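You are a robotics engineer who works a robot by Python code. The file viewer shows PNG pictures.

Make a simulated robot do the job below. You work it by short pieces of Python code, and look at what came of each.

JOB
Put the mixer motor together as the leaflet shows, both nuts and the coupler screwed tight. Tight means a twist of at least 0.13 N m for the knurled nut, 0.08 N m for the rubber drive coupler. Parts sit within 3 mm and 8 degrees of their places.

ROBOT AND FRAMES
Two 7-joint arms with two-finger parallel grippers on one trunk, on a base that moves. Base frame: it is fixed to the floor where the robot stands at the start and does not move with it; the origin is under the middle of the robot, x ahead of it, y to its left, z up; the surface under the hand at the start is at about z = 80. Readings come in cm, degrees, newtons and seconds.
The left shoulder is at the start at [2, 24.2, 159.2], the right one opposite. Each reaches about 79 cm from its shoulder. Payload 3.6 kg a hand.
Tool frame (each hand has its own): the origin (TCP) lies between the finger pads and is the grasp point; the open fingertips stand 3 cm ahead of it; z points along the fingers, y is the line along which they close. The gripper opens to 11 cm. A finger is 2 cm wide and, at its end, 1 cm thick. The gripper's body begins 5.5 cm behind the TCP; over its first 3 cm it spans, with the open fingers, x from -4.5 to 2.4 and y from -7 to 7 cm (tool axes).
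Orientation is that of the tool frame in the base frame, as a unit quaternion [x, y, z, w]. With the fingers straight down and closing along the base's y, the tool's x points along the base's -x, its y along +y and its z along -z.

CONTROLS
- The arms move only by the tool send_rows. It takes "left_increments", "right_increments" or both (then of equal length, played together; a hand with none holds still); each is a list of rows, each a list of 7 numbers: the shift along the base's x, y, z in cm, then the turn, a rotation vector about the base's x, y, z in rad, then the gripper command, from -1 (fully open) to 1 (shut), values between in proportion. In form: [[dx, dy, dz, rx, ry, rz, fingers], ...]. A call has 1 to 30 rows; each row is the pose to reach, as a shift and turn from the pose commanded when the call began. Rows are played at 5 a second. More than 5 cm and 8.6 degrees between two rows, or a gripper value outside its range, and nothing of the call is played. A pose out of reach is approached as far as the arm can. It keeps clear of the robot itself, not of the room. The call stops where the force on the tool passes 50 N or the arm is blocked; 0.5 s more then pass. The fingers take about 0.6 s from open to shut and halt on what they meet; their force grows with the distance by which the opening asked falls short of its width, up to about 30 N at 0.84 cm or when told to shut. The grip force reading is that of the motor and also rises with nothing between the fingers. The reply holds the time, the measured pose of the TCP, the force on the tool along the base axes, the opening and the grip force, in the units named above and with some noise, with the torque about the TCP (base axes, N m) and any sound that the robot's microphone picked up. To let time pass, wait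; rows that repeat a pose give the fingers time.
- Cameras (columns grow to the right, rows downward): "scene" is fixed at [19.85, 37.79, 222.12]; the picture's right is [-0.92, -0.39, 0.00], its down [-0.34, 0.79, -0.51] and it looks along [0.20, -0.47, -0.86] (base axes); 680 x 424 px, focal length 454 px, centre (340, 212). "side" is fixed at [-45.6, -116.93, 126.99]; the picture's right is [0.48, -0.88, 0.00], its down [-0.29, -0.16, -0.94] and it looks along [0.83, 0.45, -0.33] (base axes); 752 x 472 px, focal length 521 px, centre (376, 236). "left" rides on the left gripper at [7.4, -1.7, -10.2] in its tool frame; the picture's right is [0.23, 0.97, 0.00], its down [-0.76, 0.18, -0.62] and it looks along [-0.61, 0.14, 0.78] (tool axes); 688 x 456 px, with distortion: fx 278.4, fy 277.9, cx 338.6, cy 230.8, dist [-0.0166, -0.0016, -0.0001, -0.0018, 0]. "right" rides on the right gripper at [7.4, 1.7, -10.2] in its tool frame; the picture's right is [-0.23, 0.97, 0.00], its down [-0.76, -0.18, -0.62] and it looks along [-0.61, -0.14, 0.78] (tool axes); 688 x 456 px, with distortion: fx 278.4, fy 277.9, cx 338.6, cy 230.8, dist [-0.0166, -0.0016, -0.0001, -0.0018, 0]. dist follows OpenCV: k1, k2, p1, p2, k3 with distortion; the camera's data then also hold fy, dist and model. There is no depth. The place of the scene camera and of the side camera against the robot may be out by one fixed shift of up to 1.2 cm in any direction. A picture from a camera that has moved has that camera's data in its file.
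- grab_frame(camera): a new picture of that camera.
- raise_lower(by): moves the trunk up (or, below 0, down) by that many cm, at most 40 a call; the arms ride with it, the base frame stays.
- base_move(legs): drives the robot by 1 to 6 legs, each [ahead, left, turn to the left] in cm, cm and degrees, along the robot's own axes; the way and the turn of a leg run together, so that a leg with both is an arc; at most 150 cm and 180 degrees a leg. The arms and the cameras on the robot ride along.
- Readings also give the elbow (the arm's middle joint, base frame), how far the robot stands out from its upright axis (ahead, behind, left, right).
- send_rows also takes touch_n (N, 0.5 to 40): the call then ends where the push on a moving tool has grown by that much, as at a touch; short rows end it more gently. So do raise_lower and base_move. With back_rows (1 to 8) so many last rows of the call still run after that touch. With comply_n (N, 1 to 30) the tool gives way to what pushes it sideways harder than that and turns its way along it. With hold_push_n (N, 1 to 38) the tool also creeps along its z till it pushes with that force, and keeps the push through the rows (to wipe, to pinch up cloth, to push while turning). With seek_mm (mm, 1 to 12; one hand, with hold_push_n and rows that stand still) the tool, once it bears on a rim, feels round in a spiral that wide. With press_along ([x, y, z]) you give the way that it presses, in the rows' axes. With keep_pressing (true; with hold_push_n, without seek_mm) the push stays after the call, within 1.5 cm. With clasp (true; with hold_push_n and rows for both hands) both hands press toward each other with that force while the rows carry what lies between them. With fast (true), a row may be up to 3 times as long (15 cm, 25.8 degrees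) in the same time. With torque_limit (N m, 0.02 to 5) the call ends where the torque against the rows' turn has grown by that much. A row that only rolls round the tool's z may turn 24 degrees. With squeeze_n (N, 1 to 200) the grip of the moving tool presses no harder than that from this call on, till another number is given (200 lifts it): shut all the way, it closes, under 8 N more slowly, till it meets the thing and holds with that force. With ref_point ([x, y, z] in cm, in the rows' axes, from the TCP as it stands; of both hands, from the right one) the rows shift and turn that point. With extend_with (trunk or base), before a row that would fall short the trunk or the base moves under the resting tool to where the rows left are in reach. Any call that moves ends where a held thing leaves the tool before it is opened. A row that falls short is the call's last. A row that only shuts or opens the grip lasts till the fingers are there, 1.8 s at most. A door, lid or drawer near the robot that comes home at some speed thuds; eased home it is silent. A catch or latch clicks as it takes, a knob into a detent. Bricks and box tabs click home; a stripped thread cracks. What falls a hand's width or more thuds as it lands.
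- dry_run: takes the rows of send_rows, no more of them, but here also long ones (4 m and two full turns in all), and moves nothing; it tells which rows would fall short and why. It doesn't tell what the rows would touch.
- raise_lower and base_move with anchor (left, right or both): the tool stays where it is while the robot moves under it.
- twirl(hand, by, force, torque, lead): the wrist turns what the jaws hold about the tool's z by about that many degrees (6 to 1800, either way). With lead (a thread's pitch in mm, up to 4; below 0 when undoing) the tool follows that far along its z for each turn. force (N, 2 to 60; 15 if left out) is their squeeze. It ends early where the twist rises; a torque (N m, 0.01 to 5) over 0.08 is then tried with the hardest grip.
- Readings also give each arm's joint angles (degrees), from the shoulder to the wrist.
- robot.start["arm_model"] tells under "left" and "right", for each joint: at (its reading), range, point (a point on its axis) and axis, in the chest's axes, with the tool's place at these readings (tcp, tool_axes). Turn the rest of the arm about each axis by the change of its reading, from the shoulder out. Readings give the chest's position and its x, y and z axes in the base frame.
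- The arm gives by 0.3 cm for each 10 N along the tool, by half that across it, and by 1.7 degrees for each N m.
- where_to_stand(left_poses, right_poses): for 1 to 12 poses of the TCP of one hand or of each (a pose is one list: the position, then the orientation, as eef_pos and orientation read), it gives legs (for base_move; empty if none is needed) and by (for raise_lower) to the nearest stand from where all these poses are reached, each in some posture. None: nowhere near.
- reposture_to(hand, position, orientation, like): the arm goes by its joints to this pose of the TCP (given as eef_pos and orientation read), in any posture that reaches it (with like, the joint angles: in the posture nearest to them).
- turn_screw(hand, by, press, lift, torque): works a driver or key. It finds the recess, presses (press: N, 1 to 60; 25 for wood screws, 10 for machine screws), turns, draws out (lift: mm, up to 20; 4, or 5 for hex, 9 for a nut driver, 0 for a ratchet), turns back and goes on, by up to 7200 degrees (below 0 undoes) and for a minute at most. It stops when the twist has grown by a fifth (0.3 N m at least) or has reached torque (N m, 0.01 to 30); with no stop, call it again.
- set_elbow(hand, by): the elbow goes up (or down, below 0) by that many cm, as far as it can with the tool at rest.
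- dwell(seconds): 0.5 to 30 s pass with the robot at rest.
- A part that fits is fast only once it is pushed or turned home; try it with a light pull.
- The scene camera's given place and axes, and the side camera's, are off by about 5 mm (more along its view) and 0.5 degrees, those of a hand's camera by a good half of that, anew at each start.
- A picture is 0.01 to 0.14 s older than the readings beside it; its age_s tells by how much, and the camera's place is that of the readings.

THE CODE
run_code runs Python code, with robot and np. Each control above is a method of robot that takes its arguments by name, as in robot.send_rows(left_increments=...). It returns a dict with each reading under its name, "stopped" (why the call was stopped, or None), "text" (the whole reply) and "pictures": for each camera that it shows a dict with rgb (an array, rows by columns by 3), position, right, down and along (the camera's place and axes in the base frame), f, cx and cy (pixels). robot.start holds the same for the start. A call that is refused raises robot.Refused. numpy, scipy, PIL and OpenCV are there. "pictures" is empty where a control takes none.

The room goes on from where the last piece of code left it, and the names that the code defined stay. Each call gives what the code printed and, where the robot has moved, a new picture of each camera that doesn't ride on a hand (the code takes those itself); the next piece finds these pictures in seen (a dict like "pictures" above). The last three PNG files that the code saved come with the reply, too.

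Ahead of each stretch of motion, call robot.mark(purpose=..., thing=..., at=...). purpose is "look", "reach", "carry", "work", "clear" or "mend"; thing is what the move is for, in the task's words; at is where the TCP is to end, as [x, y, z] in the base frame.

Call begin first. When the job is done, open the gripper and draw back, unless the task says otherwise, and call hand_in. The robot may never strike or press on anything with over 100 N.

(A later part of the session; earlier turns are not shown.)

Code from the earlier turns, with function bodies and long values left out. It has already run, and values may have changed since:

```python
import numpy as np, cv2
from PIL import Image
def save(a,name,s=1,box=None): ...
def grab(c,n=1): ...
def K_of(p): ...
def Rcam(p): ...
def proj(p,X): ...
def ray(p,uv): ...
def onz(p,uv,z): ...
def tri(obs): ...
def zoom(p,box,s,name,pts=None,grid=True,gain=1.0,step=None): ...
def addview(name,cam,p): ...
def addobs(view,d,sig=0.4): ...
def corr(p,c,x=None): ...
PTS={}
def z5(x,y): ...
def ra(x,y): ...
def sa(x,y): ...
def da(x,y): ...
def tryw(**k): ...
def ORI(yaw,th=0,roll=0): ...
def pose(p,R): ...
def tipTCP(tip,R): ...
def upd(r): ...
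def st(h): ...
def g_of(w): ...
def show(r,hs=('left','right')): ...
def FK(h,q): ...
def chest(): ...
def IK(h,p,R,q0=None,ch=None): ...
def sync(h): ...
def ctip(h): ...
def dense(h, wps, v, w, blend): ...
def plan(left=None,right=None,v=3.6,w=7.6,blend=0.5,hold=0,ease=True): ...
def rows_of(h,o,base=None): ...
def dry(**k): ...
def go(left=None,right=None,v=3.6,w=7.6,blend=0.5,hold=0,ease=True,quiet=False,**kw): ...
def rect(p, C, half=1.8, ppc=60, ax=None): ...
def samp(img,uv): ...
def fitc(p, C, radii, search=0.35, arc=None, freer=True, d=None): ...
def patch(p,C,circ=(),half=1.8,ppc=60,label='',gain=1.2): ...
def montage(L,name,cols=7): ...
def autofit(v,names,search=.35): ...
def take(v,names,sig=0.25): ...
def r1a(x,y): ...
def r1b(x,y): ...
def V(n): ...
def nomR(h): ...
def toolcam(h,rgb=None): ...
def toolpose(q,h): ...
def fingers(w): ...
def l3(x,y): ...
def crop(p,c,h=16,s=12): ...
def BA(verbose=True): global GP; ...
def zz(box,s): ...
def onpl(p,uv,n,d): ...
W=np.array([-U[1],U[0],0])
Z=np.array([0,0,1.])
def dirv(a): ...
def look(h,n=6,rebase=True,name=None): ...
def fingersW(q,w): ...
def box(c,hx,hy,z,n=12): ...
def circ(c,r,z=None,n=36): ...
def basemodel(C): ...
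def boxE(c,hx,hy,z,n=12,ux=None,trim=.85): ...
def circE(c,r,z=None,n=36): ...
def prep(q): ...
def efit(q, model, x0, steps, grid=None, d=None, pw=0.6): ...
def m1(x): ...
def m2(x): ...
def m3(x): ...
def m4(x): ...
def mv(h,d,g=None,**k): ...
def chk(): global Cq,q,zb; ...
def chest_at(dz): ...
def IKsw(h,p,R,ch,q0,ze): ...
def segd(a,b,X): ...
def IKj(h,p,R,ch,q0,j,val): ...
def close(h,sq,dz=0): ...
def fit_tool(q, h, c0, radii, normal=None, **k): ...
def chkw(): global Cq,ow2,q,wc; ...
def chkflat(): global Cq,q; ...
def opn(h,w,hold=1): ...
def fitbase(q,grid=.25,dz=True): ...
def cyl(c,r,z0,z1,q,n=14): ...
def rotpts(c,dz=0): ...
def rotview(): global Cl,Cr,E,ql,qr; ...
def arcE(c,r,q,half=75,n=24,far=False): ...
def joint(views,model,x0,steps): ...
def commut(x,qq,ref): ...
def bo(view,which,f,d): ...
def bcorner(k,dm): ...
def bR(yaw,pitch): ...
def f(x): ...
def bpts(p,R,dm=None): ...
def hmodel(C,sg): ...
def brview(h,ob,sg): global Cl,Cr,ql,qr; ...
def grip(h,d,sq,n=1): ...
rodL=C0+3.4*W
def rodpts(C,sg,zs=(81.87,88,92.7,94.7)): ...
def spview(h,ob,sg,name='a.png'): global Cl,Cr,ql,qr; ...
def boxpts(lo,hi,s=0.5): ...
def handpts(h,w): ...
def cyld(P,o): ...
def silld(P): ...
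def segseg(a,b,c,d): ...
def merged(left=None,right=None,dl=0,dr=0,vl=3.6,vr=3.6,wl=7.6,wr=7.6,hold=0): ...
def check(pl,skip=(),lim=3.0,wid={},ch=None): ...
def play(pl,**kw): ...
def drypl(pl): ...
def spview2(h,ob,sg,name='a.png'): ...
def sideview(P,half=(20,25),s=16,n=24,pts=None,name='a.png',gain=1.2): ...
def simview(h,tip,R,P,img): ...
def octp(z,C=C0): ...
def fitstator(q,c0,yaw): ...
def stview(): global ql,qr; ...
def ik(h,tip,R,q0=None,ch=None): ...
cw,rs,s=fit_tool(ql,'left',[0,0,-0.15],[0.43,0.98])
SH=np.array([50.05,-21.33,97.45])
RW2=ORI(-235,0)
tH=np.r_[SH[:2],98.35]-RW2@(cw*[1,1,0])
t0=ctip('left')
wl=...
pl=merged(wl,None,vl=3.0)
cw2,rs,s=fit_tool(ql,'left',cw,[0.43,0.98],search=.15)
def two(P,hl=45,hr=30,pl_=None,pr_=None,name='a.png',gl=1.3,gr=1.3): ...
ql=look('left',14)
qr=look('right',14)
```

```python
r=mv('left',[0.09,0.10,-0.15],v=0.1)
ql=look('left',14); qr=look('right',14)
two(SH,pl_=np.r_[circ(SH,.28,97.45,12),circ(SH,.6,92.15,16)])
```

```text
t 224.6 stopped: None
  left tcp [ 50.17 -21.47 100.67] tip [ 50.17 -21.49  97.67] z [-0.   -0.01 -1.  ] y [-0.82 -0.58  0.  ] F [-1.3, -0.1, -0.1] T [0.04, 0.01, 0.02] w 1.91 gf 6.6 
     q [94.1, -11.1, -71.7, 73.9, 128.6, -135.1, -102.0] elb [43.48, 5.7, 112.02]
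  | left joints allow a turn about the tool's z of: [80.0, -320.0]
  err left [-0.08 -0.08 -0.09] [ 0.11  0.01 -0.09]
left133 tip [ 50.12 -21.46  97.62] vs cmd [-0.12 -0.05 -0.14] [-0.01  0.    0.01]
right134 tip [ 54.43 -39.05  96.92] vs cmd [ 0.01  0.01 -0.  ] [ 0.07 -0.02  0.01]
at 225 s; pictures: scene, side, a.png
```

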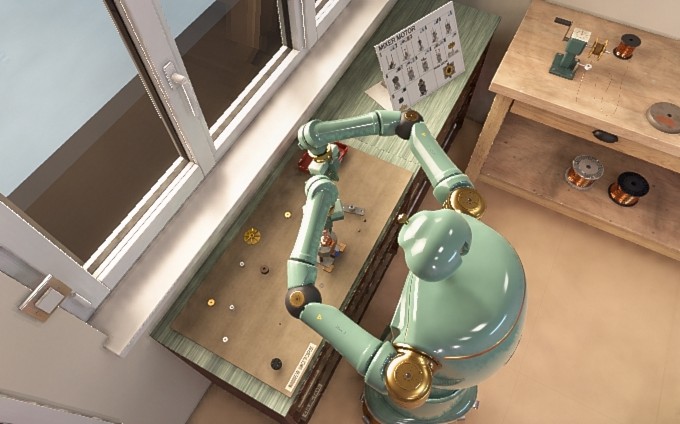

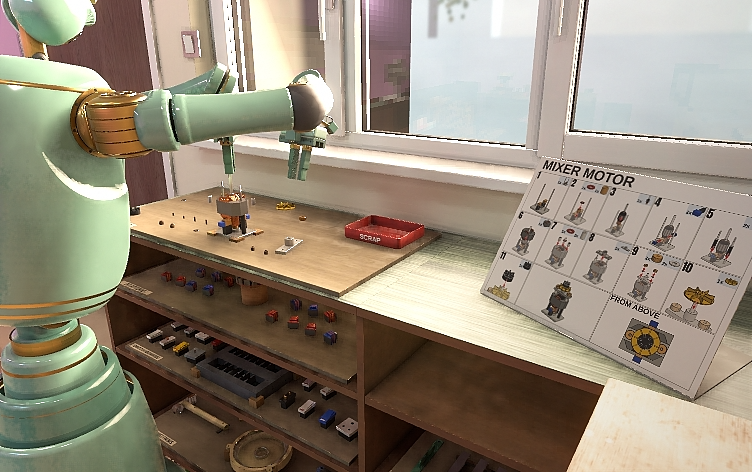

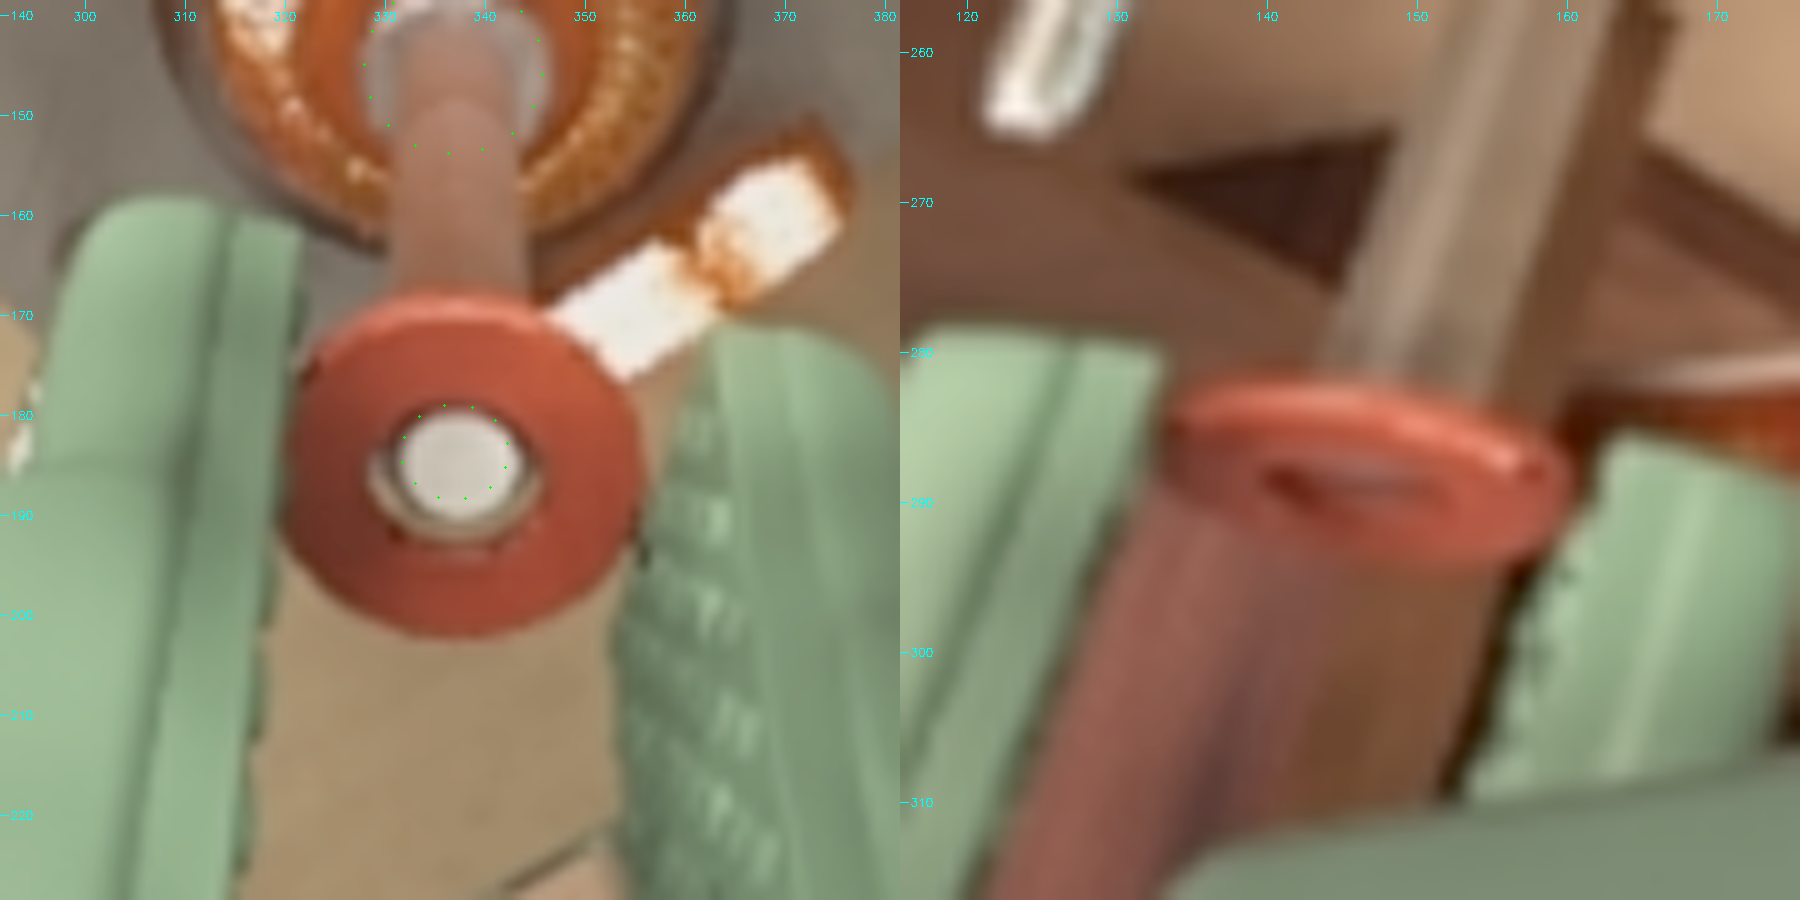

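```python
t0=ctip('left')
r=go(left=[(t0+[0,0,-0.7],None,None)],v=0.2,touch_n=2.5)
if not r['stopped']:
    r=go(left=[(np.r_[t0[:2],92.5],None,None)],v=0.4,touch_n=3)
ql=look('left',10); qr=look('right',10)
two(np.r_[SH[:2],ql['tip'][2]])
```

```text
t 226.2 stopped: None
  left tcp [ 50.01 -21.39 100.05] tip [ 50.01 -21.41  97.05] z [-0.   -0.01 -1.  ] y [-0.82 -0.58  0.  ] F [0.4, 0.1, -0.4] T [-0.01, -0.03, -0.01] w 1.91 gf 6.3 
     q [93.3, -10.8, -72.0, 74.7, 127.8, -134.7, -101.9] elb [43.93, 5.89, 111.35]
  | left joints allow a turn about the tool's z of: [80.0, -320.0]
  err left [-0.12  0.05  0.13] [ 0.11  0.01 -0.1 ]
t 229.3 stopped: None
  left tcp [ 50.11 -21.5   95.74] tip [ 50.1  -21.52  92.74] z [-0.   -0.01 -1.  ] y [-0.81 -0.58  0.01] F [0.2, -0.2, -0.4] T [0.02, -0.02, 0.02] w 1.91 gf 6.2 
     q [87.0, -10.6, -72.7, 75.2, 119.9, -132.1, -105.0] elb [43.11, 5.77, 108.04]
  | left joints allow a turn about the tool's z of: [80.0, -320.0]
  err left [-0.02 -0.06  0.24] [0.06 0.17 0.01]
left135 tip [ 50.   -21.41  92.77] vs cmd [-0.12  0.05  0.27] [0.1  0.08 0.04]
right136 tip [ 54.43 -39.05  96.92] vs cmd [-0. -0.  0.] [ 0.05 -0.01  0.01]
at 229 s; pictures: scene, side, a.png
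```

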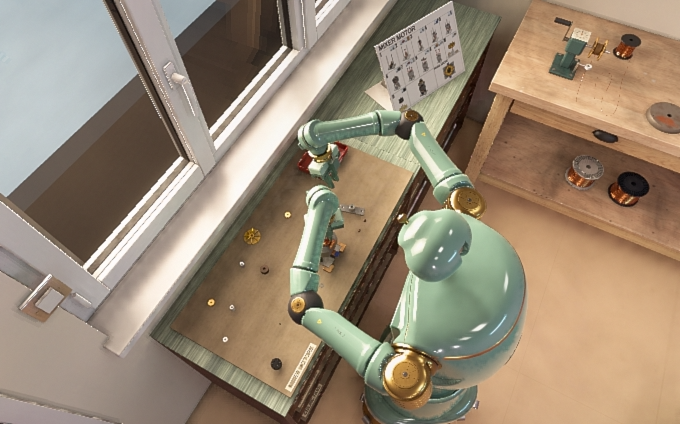

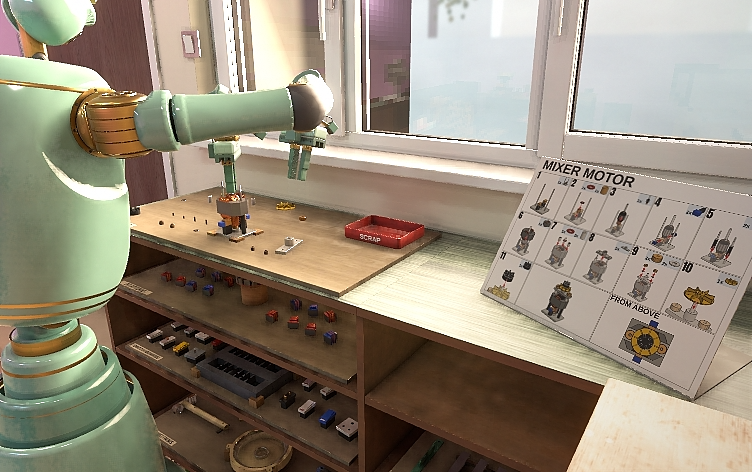

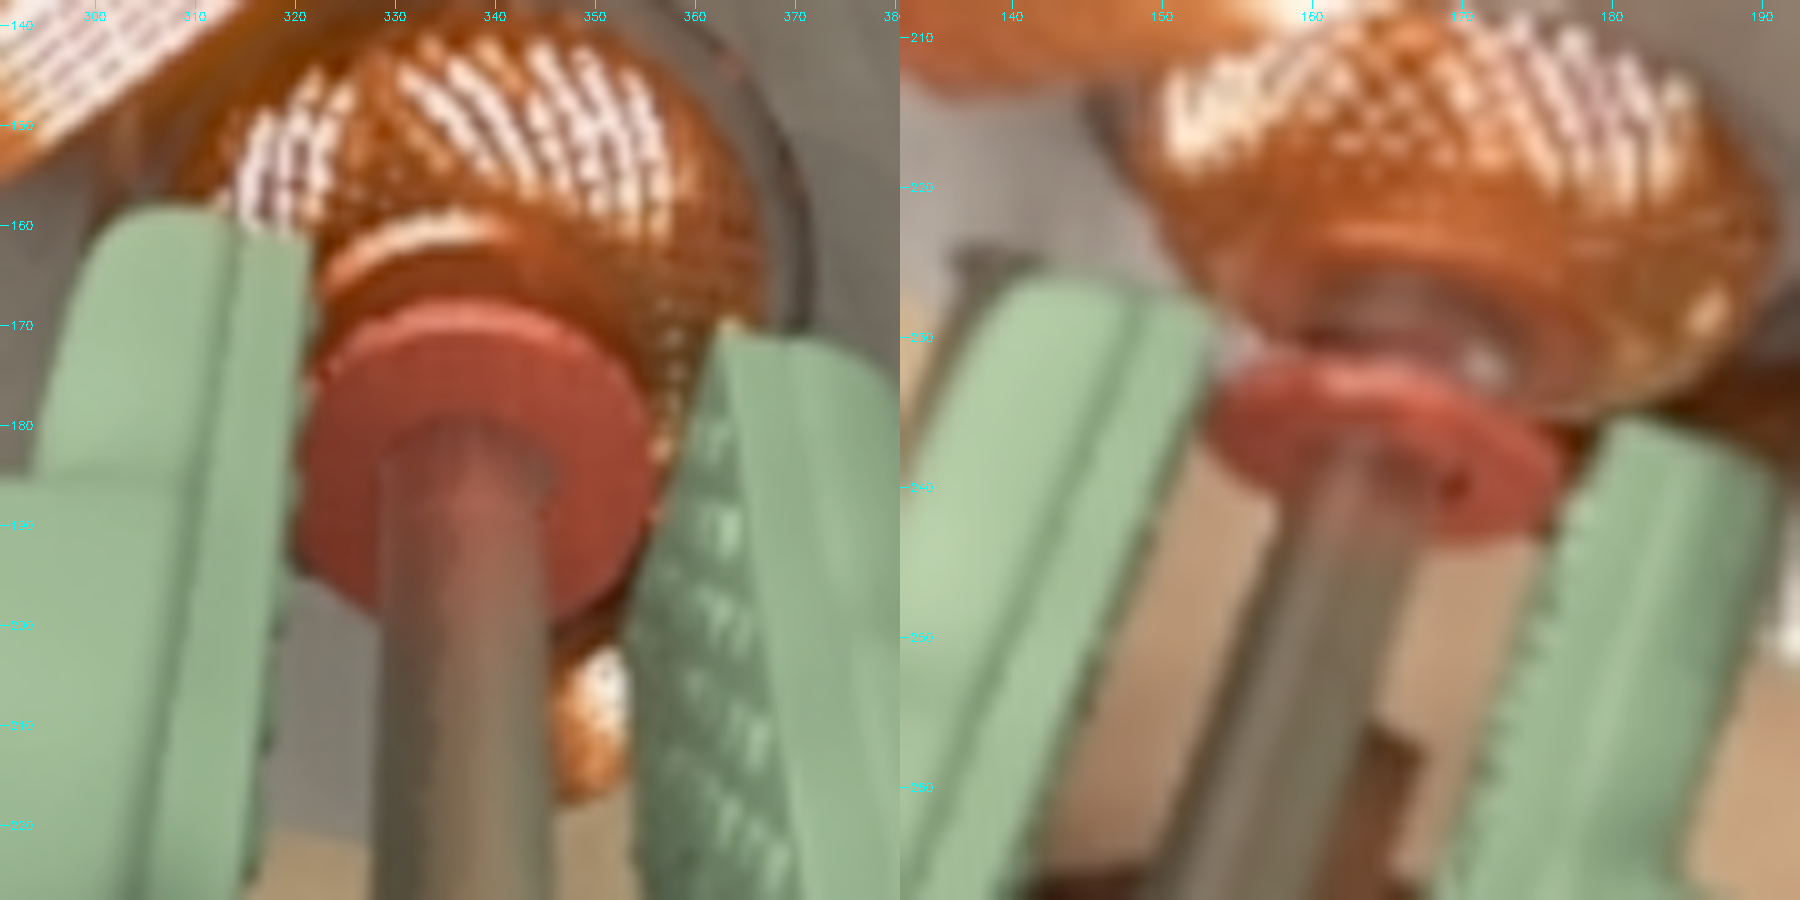

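```python
r=mv('left',[0,0,-0.42],v=0.15,touch_n=2)
t0=ctip('left')
robot.mark(purpose='clear', thing='red washer', at=list(tipTCP(t0+6.5*Z,RW2)))
opn('left',2.6)
RP=ORI(-215,-22); tP=np.array(PTS['wspB'],float)-0.25*dirv(-215); tP[2]=84.3
wl=[(t0+[0,0,6.3],None,None),(np.array([54,-15,99.5]),ORI(-232,-4),None),(np.array([66,3,91.]),ORI(-218,-19),None),(tP+[0,0,1.5],RP,None),(tP,RP,None)]
pl=merged(wl,None,vl=3.3); check(pl,skip=('stat',)); drypl(pl)
```

```text
t 230.9 stopped: stopped in row 5 (left hand): the force on the tool changed by as much as was asked; the commanded pose now lies on the row's line, as far along as the tool got
  left tcp [ 50.04 -21.49  95.3 ] tip [ 50.03 -21.51  92.3 ] z [-0.   -0.01 -1.  ] y [-0.82 -0.58  0.01] F [0.8, -0.5, -0.3] T [-0.02, -0.02, -0.01] w 1.91 gf 7.2 
     q [86.5, -10.6, -72.9, 75.3, 119.3, -131.8, -105.1] elb [43.35, 5.66, 107.81]
  | left joints allow a turn about the tool's z of: [80.0, -320.0]
  | stopped in row 5 (left hand): the force on the tool changed by as much as was asked; the commanded pose now lies on the row's line, as far along as the tool got
  err left [0. 0. 0.] [0. 0. 0.]
17 rows; arm axes [19.2  1. ] hands [4.1 0. ] {('left', 'finger', 'shaft'): (0.69, 0), ('left', 'finger', 'rodL'): (1.39, 0), ('left', 'finger', 'rodR'): (1.28, 0), ('left', 'finger', 'core'): (0.98, 0)} end q {'left': array([  64.,   25.,  -44.,   77.,   82., -101., -151.])}
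every row is in reach
at 232 s; pictures: scene, side
```

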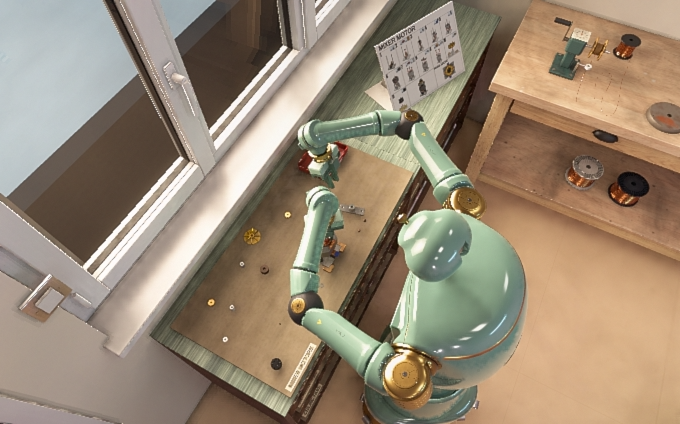

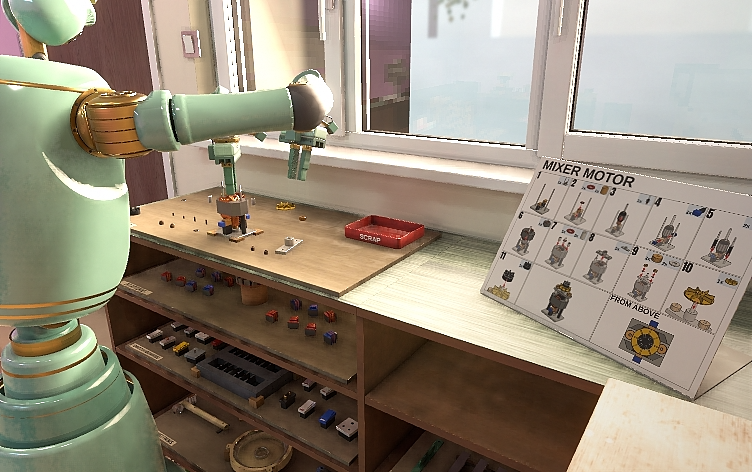

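```python
robot.mark(purpose='reach', thing='white spacer', at=list(tipTCP(tP,RP)))
r=play(pl)
ql=look('left',12); qr=look('right',12)
c,rs,s=fitc(ql,np.array(PTS['wspB'],float),[0.27,0.62]); print(c,rs,s,(c-ql['tip'])@ql['R'])
montage([patch(ql,c,[(c,rs)],half=2.5,ppc=100),zoom(qr,(115,180,215,280),5,None,gain=1.3)],'a.png'); save(ql['rgb'],'b.png',2)
```

```text
t 235.7 stopped: None
  left tcp [69.18  8.72 87.12] tip [70.1   8.08 84.34] z [ 0.31 -0.21 -0.93] y [-0.58 -0.82 -0.  ] F [0.3, -0.5, 0.5] T [0.01, -0.05, 0.0] w 2.64 gf 0.1 
     q [63.2, 24.1, -41.5, 76.7, 81.4, -102.7, -152.1] elb [38.12, 25.59, 98.37]
  | left joints allow a turn about the tool's z of: [20.0, -360.0]
  err left [0.2  0.32 0.04] [ 0.18 -0.06 -0.17]
left137 tip [70.04  8.22 84.28] vs cmd [ 0.14  0.46 -0.02] [ 0.25 -0.05 -0.22]
right138 tip [ 54.43 -39.03  96.93] vs cmd [0.   0.02 0.01] [ 0.02 -0.01  0.  ]
[69.72  7.98 83.08] [0.27 0.62] 14.761237914346998 [-0.56  0.38  1.06]
at 236 s; pictures: scene, side, a.png, b.png
```

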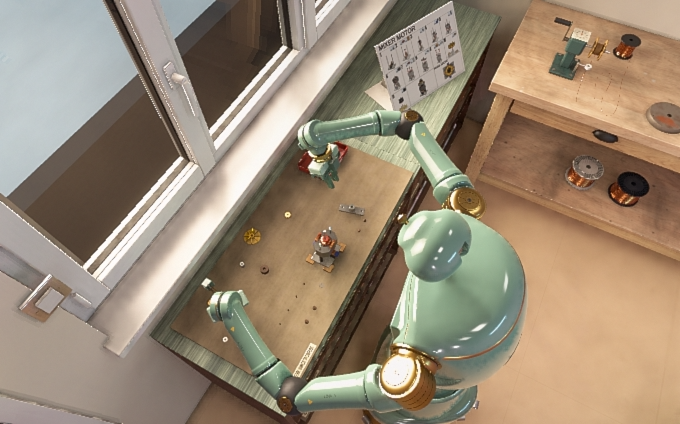

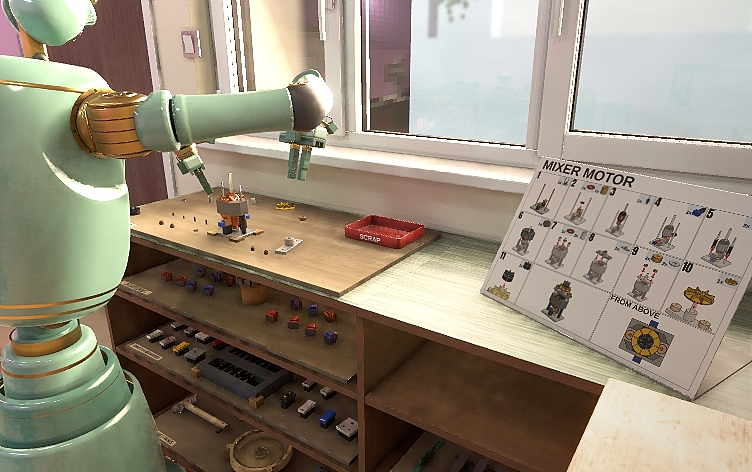

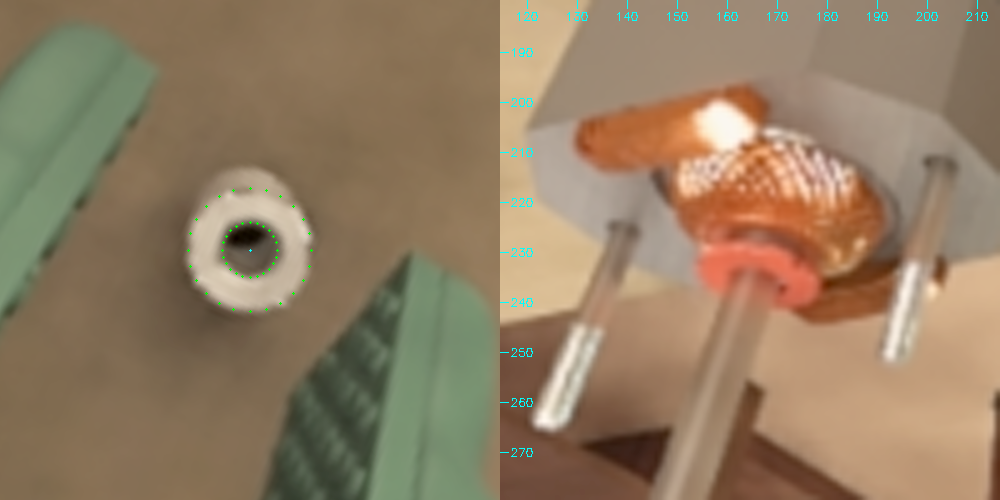

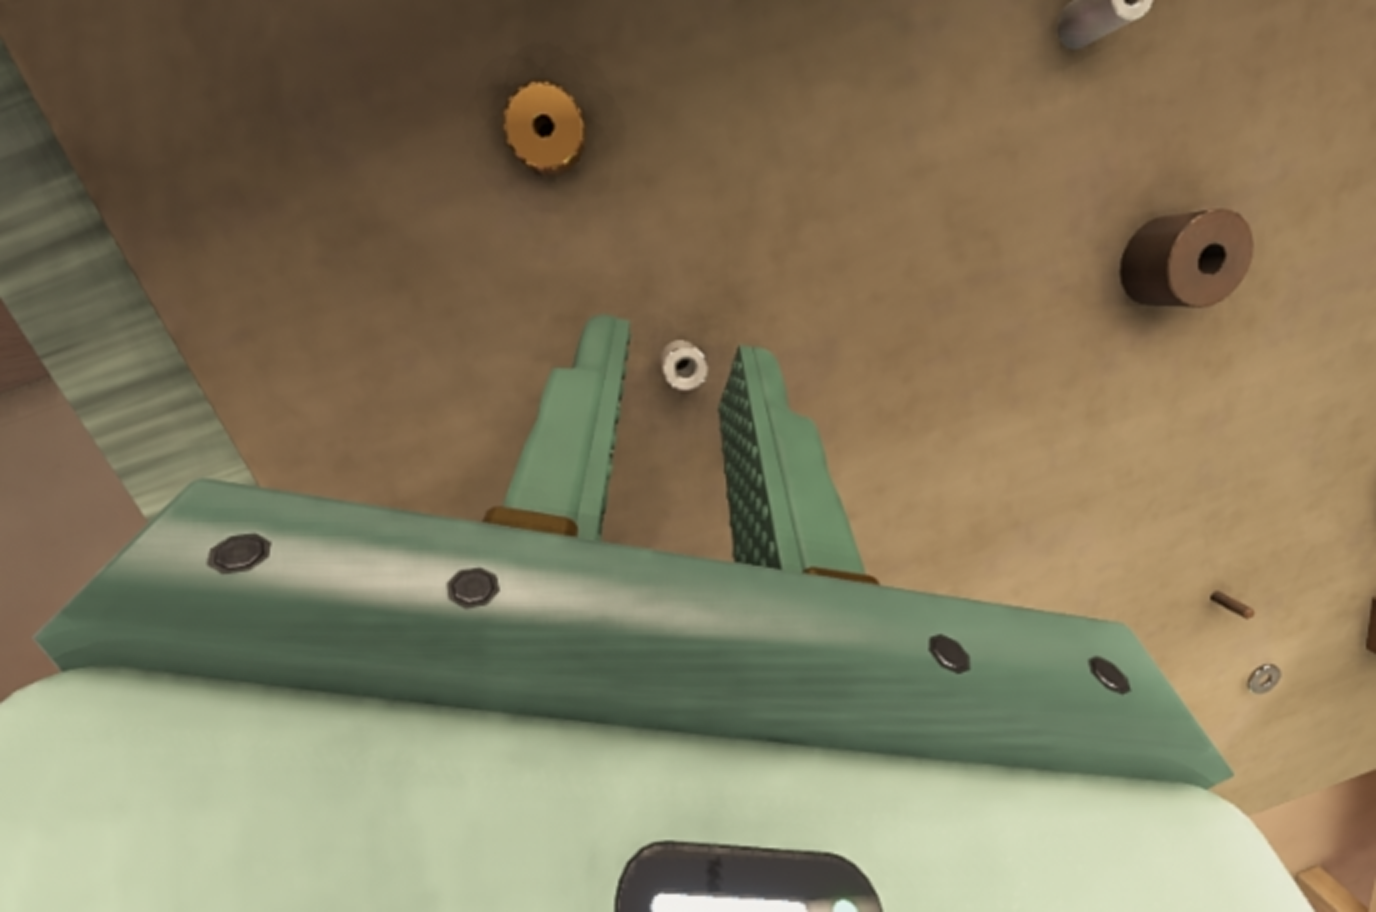

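```python
tg=c-0.22*dirv(-215); tg[2]=82.05
d=tg-ctip('left'); d[:2]*=0.8
r=grip('left',d,12,4)
ql=look('left',12)
c,rs,s=fitc(ql,np.r_[c[:2],83.08],[0.27,0.62]); obW=(c-ql['tip'])@ql['R']; print(c,rs,s,obW)
montage([patch(ql,c,[(c,rs)],half=2.5,ppc=100)],'a.png')
RL=ORI(-266,-22)
MID=np.array([50.05,-21.33,0])
top=np.r_[(MID+3.4*W)[:2],95.35+2.0]
tH=top-RL@obW; print(tH)
t0=ctip('left')
wl=[(t0+[0,0,3.5],None,None),(np.array([62,-3,93.]),ORI(-235,-22),None),(tH+[1.5,3,1.2],ORI(-262,-22),None),(tH,RL,None)]
pl=merged(wl,None,vl=3.3); check(pl,skip=('stat',),wid={'left':1.2}); drypl(pl)
```

```text
t 238.0 stopped: None
  left tcp [69.09  8.19 84.89] tip [70.    7.55 82.11] z [ 0.3  -0.21 -0.93] y [-0.58 -0.82 -0.  ] F [1.4, 0.2, 1.3] T [-0.01, -0.04, -0.03] w 1.14 gf 12.8 
     q [61.4, 23.2, -42.2, 75.5, 78.7, -99.3, -153.8] elb [37.85, 25.06, 97.04]
  | left joints allow a turn about the tool's z of: [20.0, -360.0]
left139 tip [69.9   7.65 82.01] vs cmd [-0.03 -0.28 -0.04] [ 0.12  0.   -0.16]
[69.68  7.83 83.08] [0.29 0.62] 11.51009494004831 [ 0.14 -0.02 -1.1 ]
[ 50.36 -18.23  96.28]
14 rows; arm axes [25.4 13. ] hands [11.7 13. ] {('left', 'finger', 'rodL'): (1.18, 13), ('left', 'finger', 'shaft'): (1.77, 13)} end q {'left': array([  76.,    4.,  -58.,   98.,  111., -123., -143.])}
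every row is in reach
at 238 s; pictures: scene, side, a.png
```

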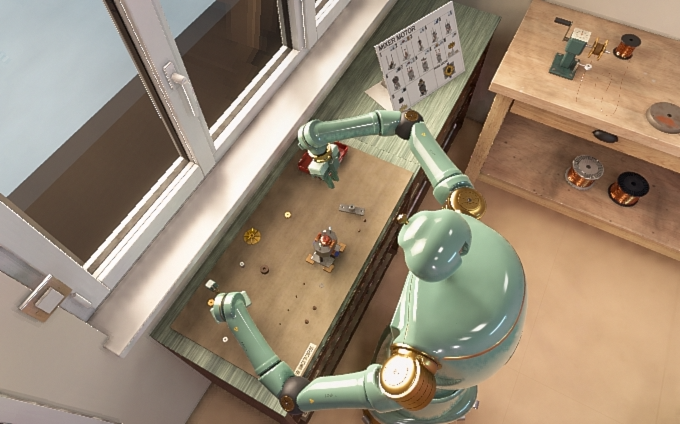

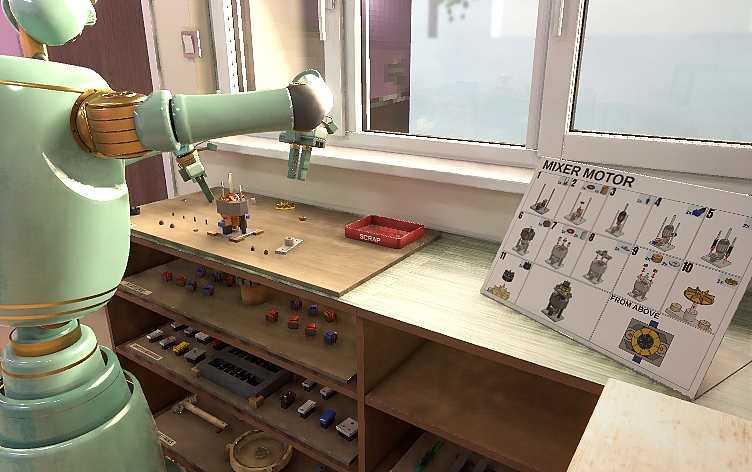

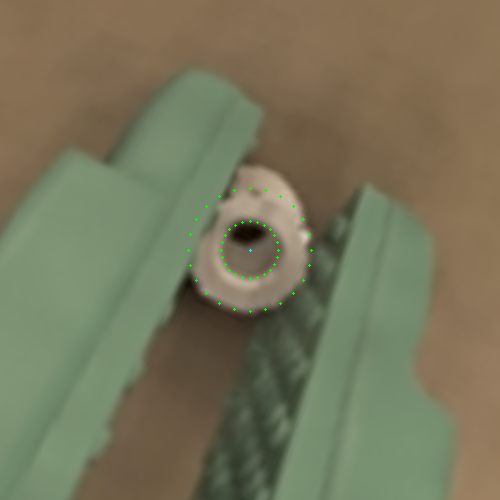

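```python
robot.mark(purpose='carry', thing='white spacer', at=list(tipTCP(tH,RL)))
r=play(pl)
def wview(sg,ob,L=2.0):
    global ql,qr
    ql=look('left',14); qr=look('right',14)
    top=ql['tip']+ql['R']@ob; c,rs,s=fitc(ql,top,[0.29,0.62],search=0.1)
    # stator bore in the same picture
    cb,rb,s2=fitc(ql,np.r_[MID[:2],90.55],[2.11],search=.3)
    sh,r3,s3=fitc(ql,np.r_[MID[:2],97.45],[0.28],search=.3)
    print('top',c,'bore',cb,rb,'shaft',sh,r3,'top-rod',c-(cb+sg*3.4*W))
    P=np.r_[(cb+sg*3.4*W)[:2],94.75]; Po=np.r_[(cb-sg*3.4*W)[:2],94.75]
    two(P,hl=25,hr=25,pl_=np.r_[circ(P,.14,94.75,8),circ(c,.29,c[2]-L,16)])
    return c,cb
c,cb=wview(1,obW); save(ql['rgb'],'b.png',2)
```

```text
t 241.2 stopped: None
  left tcp [ 50.27 -17.2   99.05] tip [ 50.35 -18.31  96.26] z [ 0.03 -0.37 -0.93] y [-1.   -0.07 -0.  ] F [0.5, 0.2, -0.8] T [-0.01, 0.0, -0.02] w 1.14 gf 12.8 
     q [75.6, 3.6, -56.8, 97.8, 111.5, -124.7, -142.0] elb [42.6, 14.1, 102.74]
  | left joints allow a turn about the tool's z of: [40.0, -360.0]
  err left [-0.01 -0.09 -0.01] [ 0.3  -0.04 -0.03]
left140 tip [ 50.24 -18.18  96.24] vs cmd [-0.11  0.05 -0.04] [ 0.35 -0.    0.01]
right141 tip [ 54.42 -39.05  96.93] vs cmd [-0.01 -0.01 -0.  ] [ 0.02 -0.01  0.02]
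top [ 50.26 -17.9   97.31] bore [ 49.99 -21.18  90.55] [2.11] shaft [ 49.87 -21.24  97.45] [0.34] top-rod [-0.04 -0.11  6.76]
at 241 s; pictures: scene, side, a.png, b.png
```

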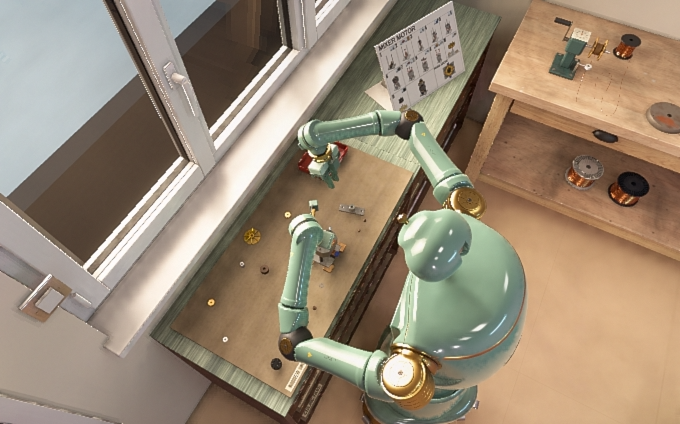

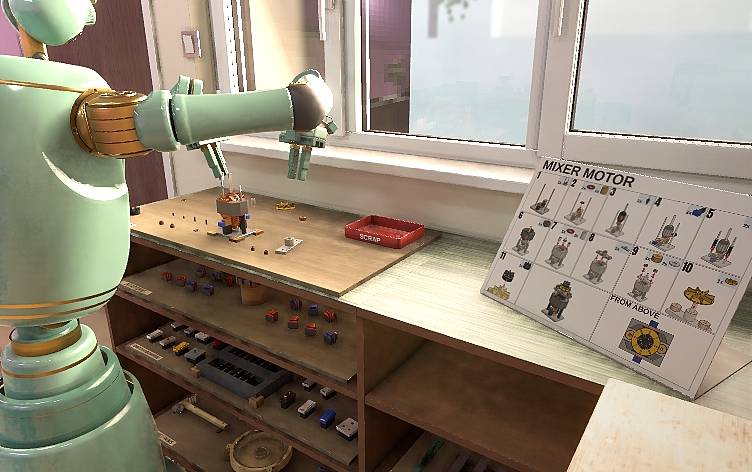

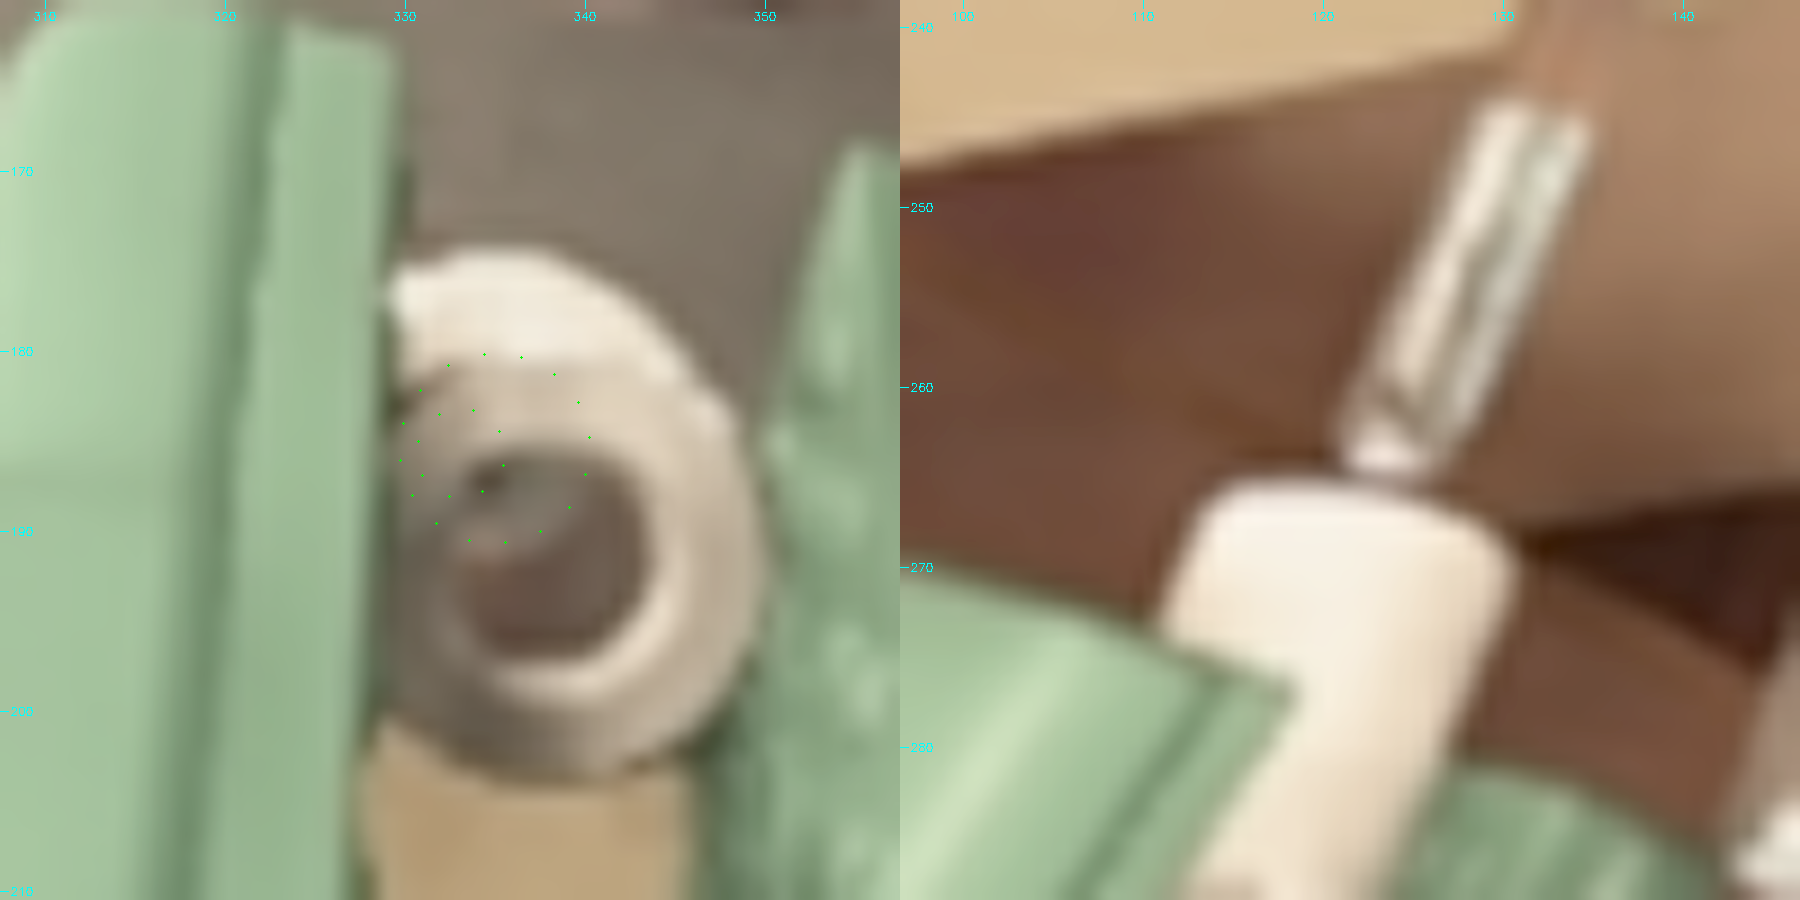

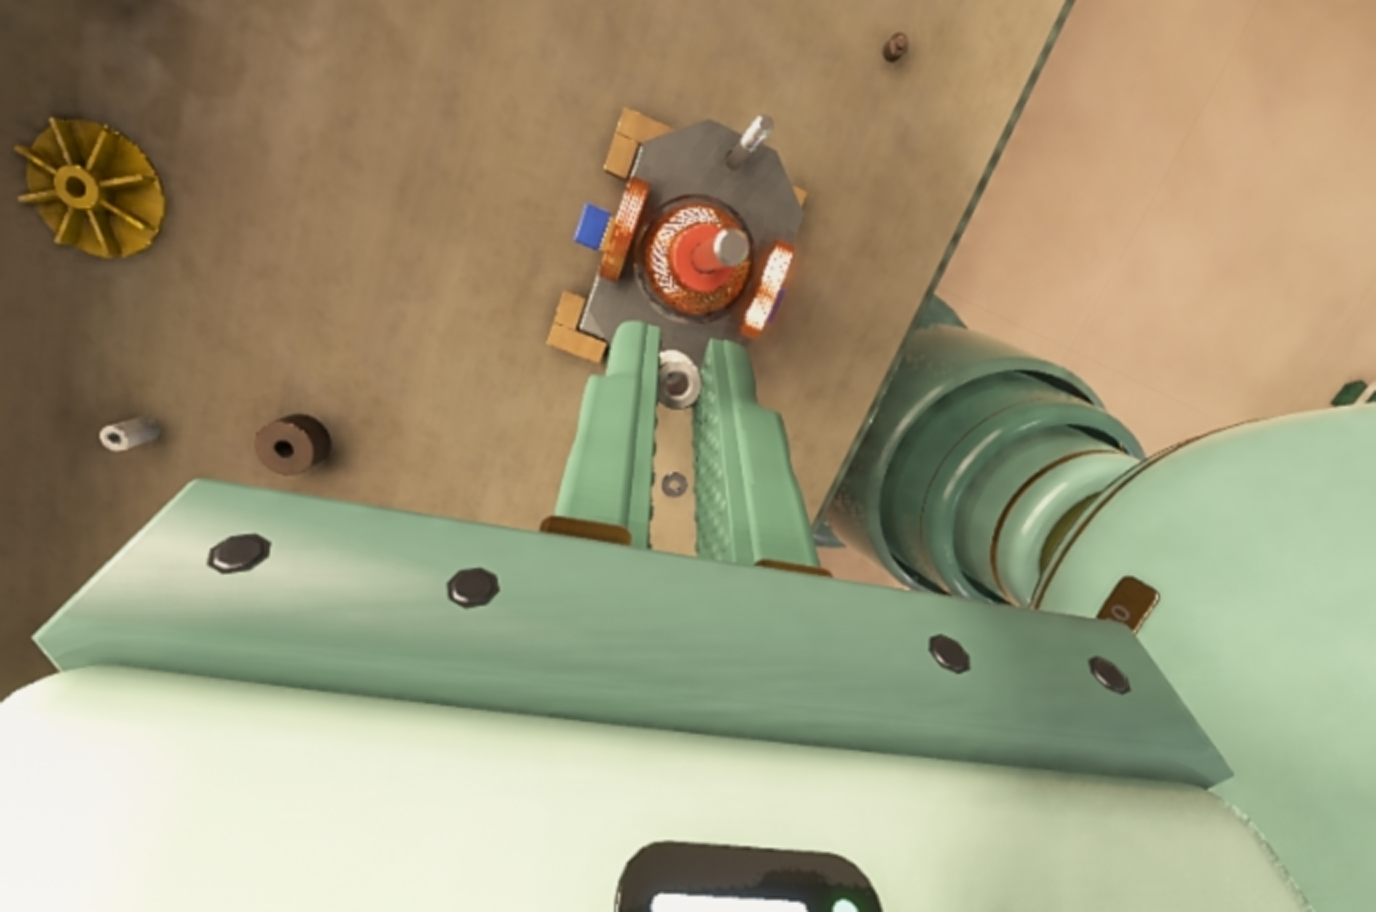

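```python
t0=ctip('left')
r=go(left=[(t0+[0.02,0.03,-0.3],None,None),(t0+[0.02,0.03,-1.4],None,None)],v=0.2,touch_n=3)
if not r['stopped']:
    r=go(left=[(np.r_[t0[:2]+[0.02,0.03],91.1],None,None)],v=0.3,touch_n=7,comply_n=2)
ql=look('left',10); qr=look('right',10); two(np.r_[rodL[:2],ql['tip'][2]])
```

```text
t 243.7 stopped: None
  left tcp [ 50.26 -17.37  97.66] tip [ 50.34 -18.48  94.87] z [ 0.03 -0.37 -0.93] y [-1.   -0.07  0.  ] F [-0.5, 0.4, -0.6] T [0.01, 0.0, -0.01] w 1.14 gf 13.1 
     q [73.4, 3.7, -57.0, 98.1, 109.0, -123.9, -143.4] elb [42.0, 13.98, 101.66]
  | left joints allow a turn about the tool's z of: [30.0, -360.0]
  err left [ 0.08 -0.34  0.04] [ 0.12  0.04 -0.05]
t 247.2 stopped: stopped in row 15 (left hand): the force on the tool changed by as much as was asked; the commanded pose now lies on the row's line, as far along as the tool got
  left tcp [ 50.34 -17.14  94.45] tip [ 50.43 -18.25  91.67] z [ 0.03 -0.37 -0.93] y [-1.   -0.07 -0.  ] F [0.5, 0.0, 0.9] T [-0.04, -0.02, -0.03] w 1.14 gf 13.0 
     q [68.7, 4.0, -57.4, 97.8, 103.3, -121.5, -147.5] elb [40.89, 14.13, 99.37]
  | left joints allow a turn about the tool's z of: [30.0, -330.0]
  | stopped in row 15 (left hand): the force on the tool changed by as much as was asked; the commanded pose now lies on the row's line, as far along as the tool got
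  err left [0. 0. 0.] [0. 0. 0.]
left142 tip [ 50.36 -18.21  91.6 ] vs cmd [-0.07  0.04 -0.06] [ 0.1   0.1  -0.04]
right143 tip [ 54.41 -39.03  96.92] vs cmd [-0.01  0.01 -0.01] [ 0.02  0.   -0.  ]
at 247 s; pictures: scene, side, a.png
```

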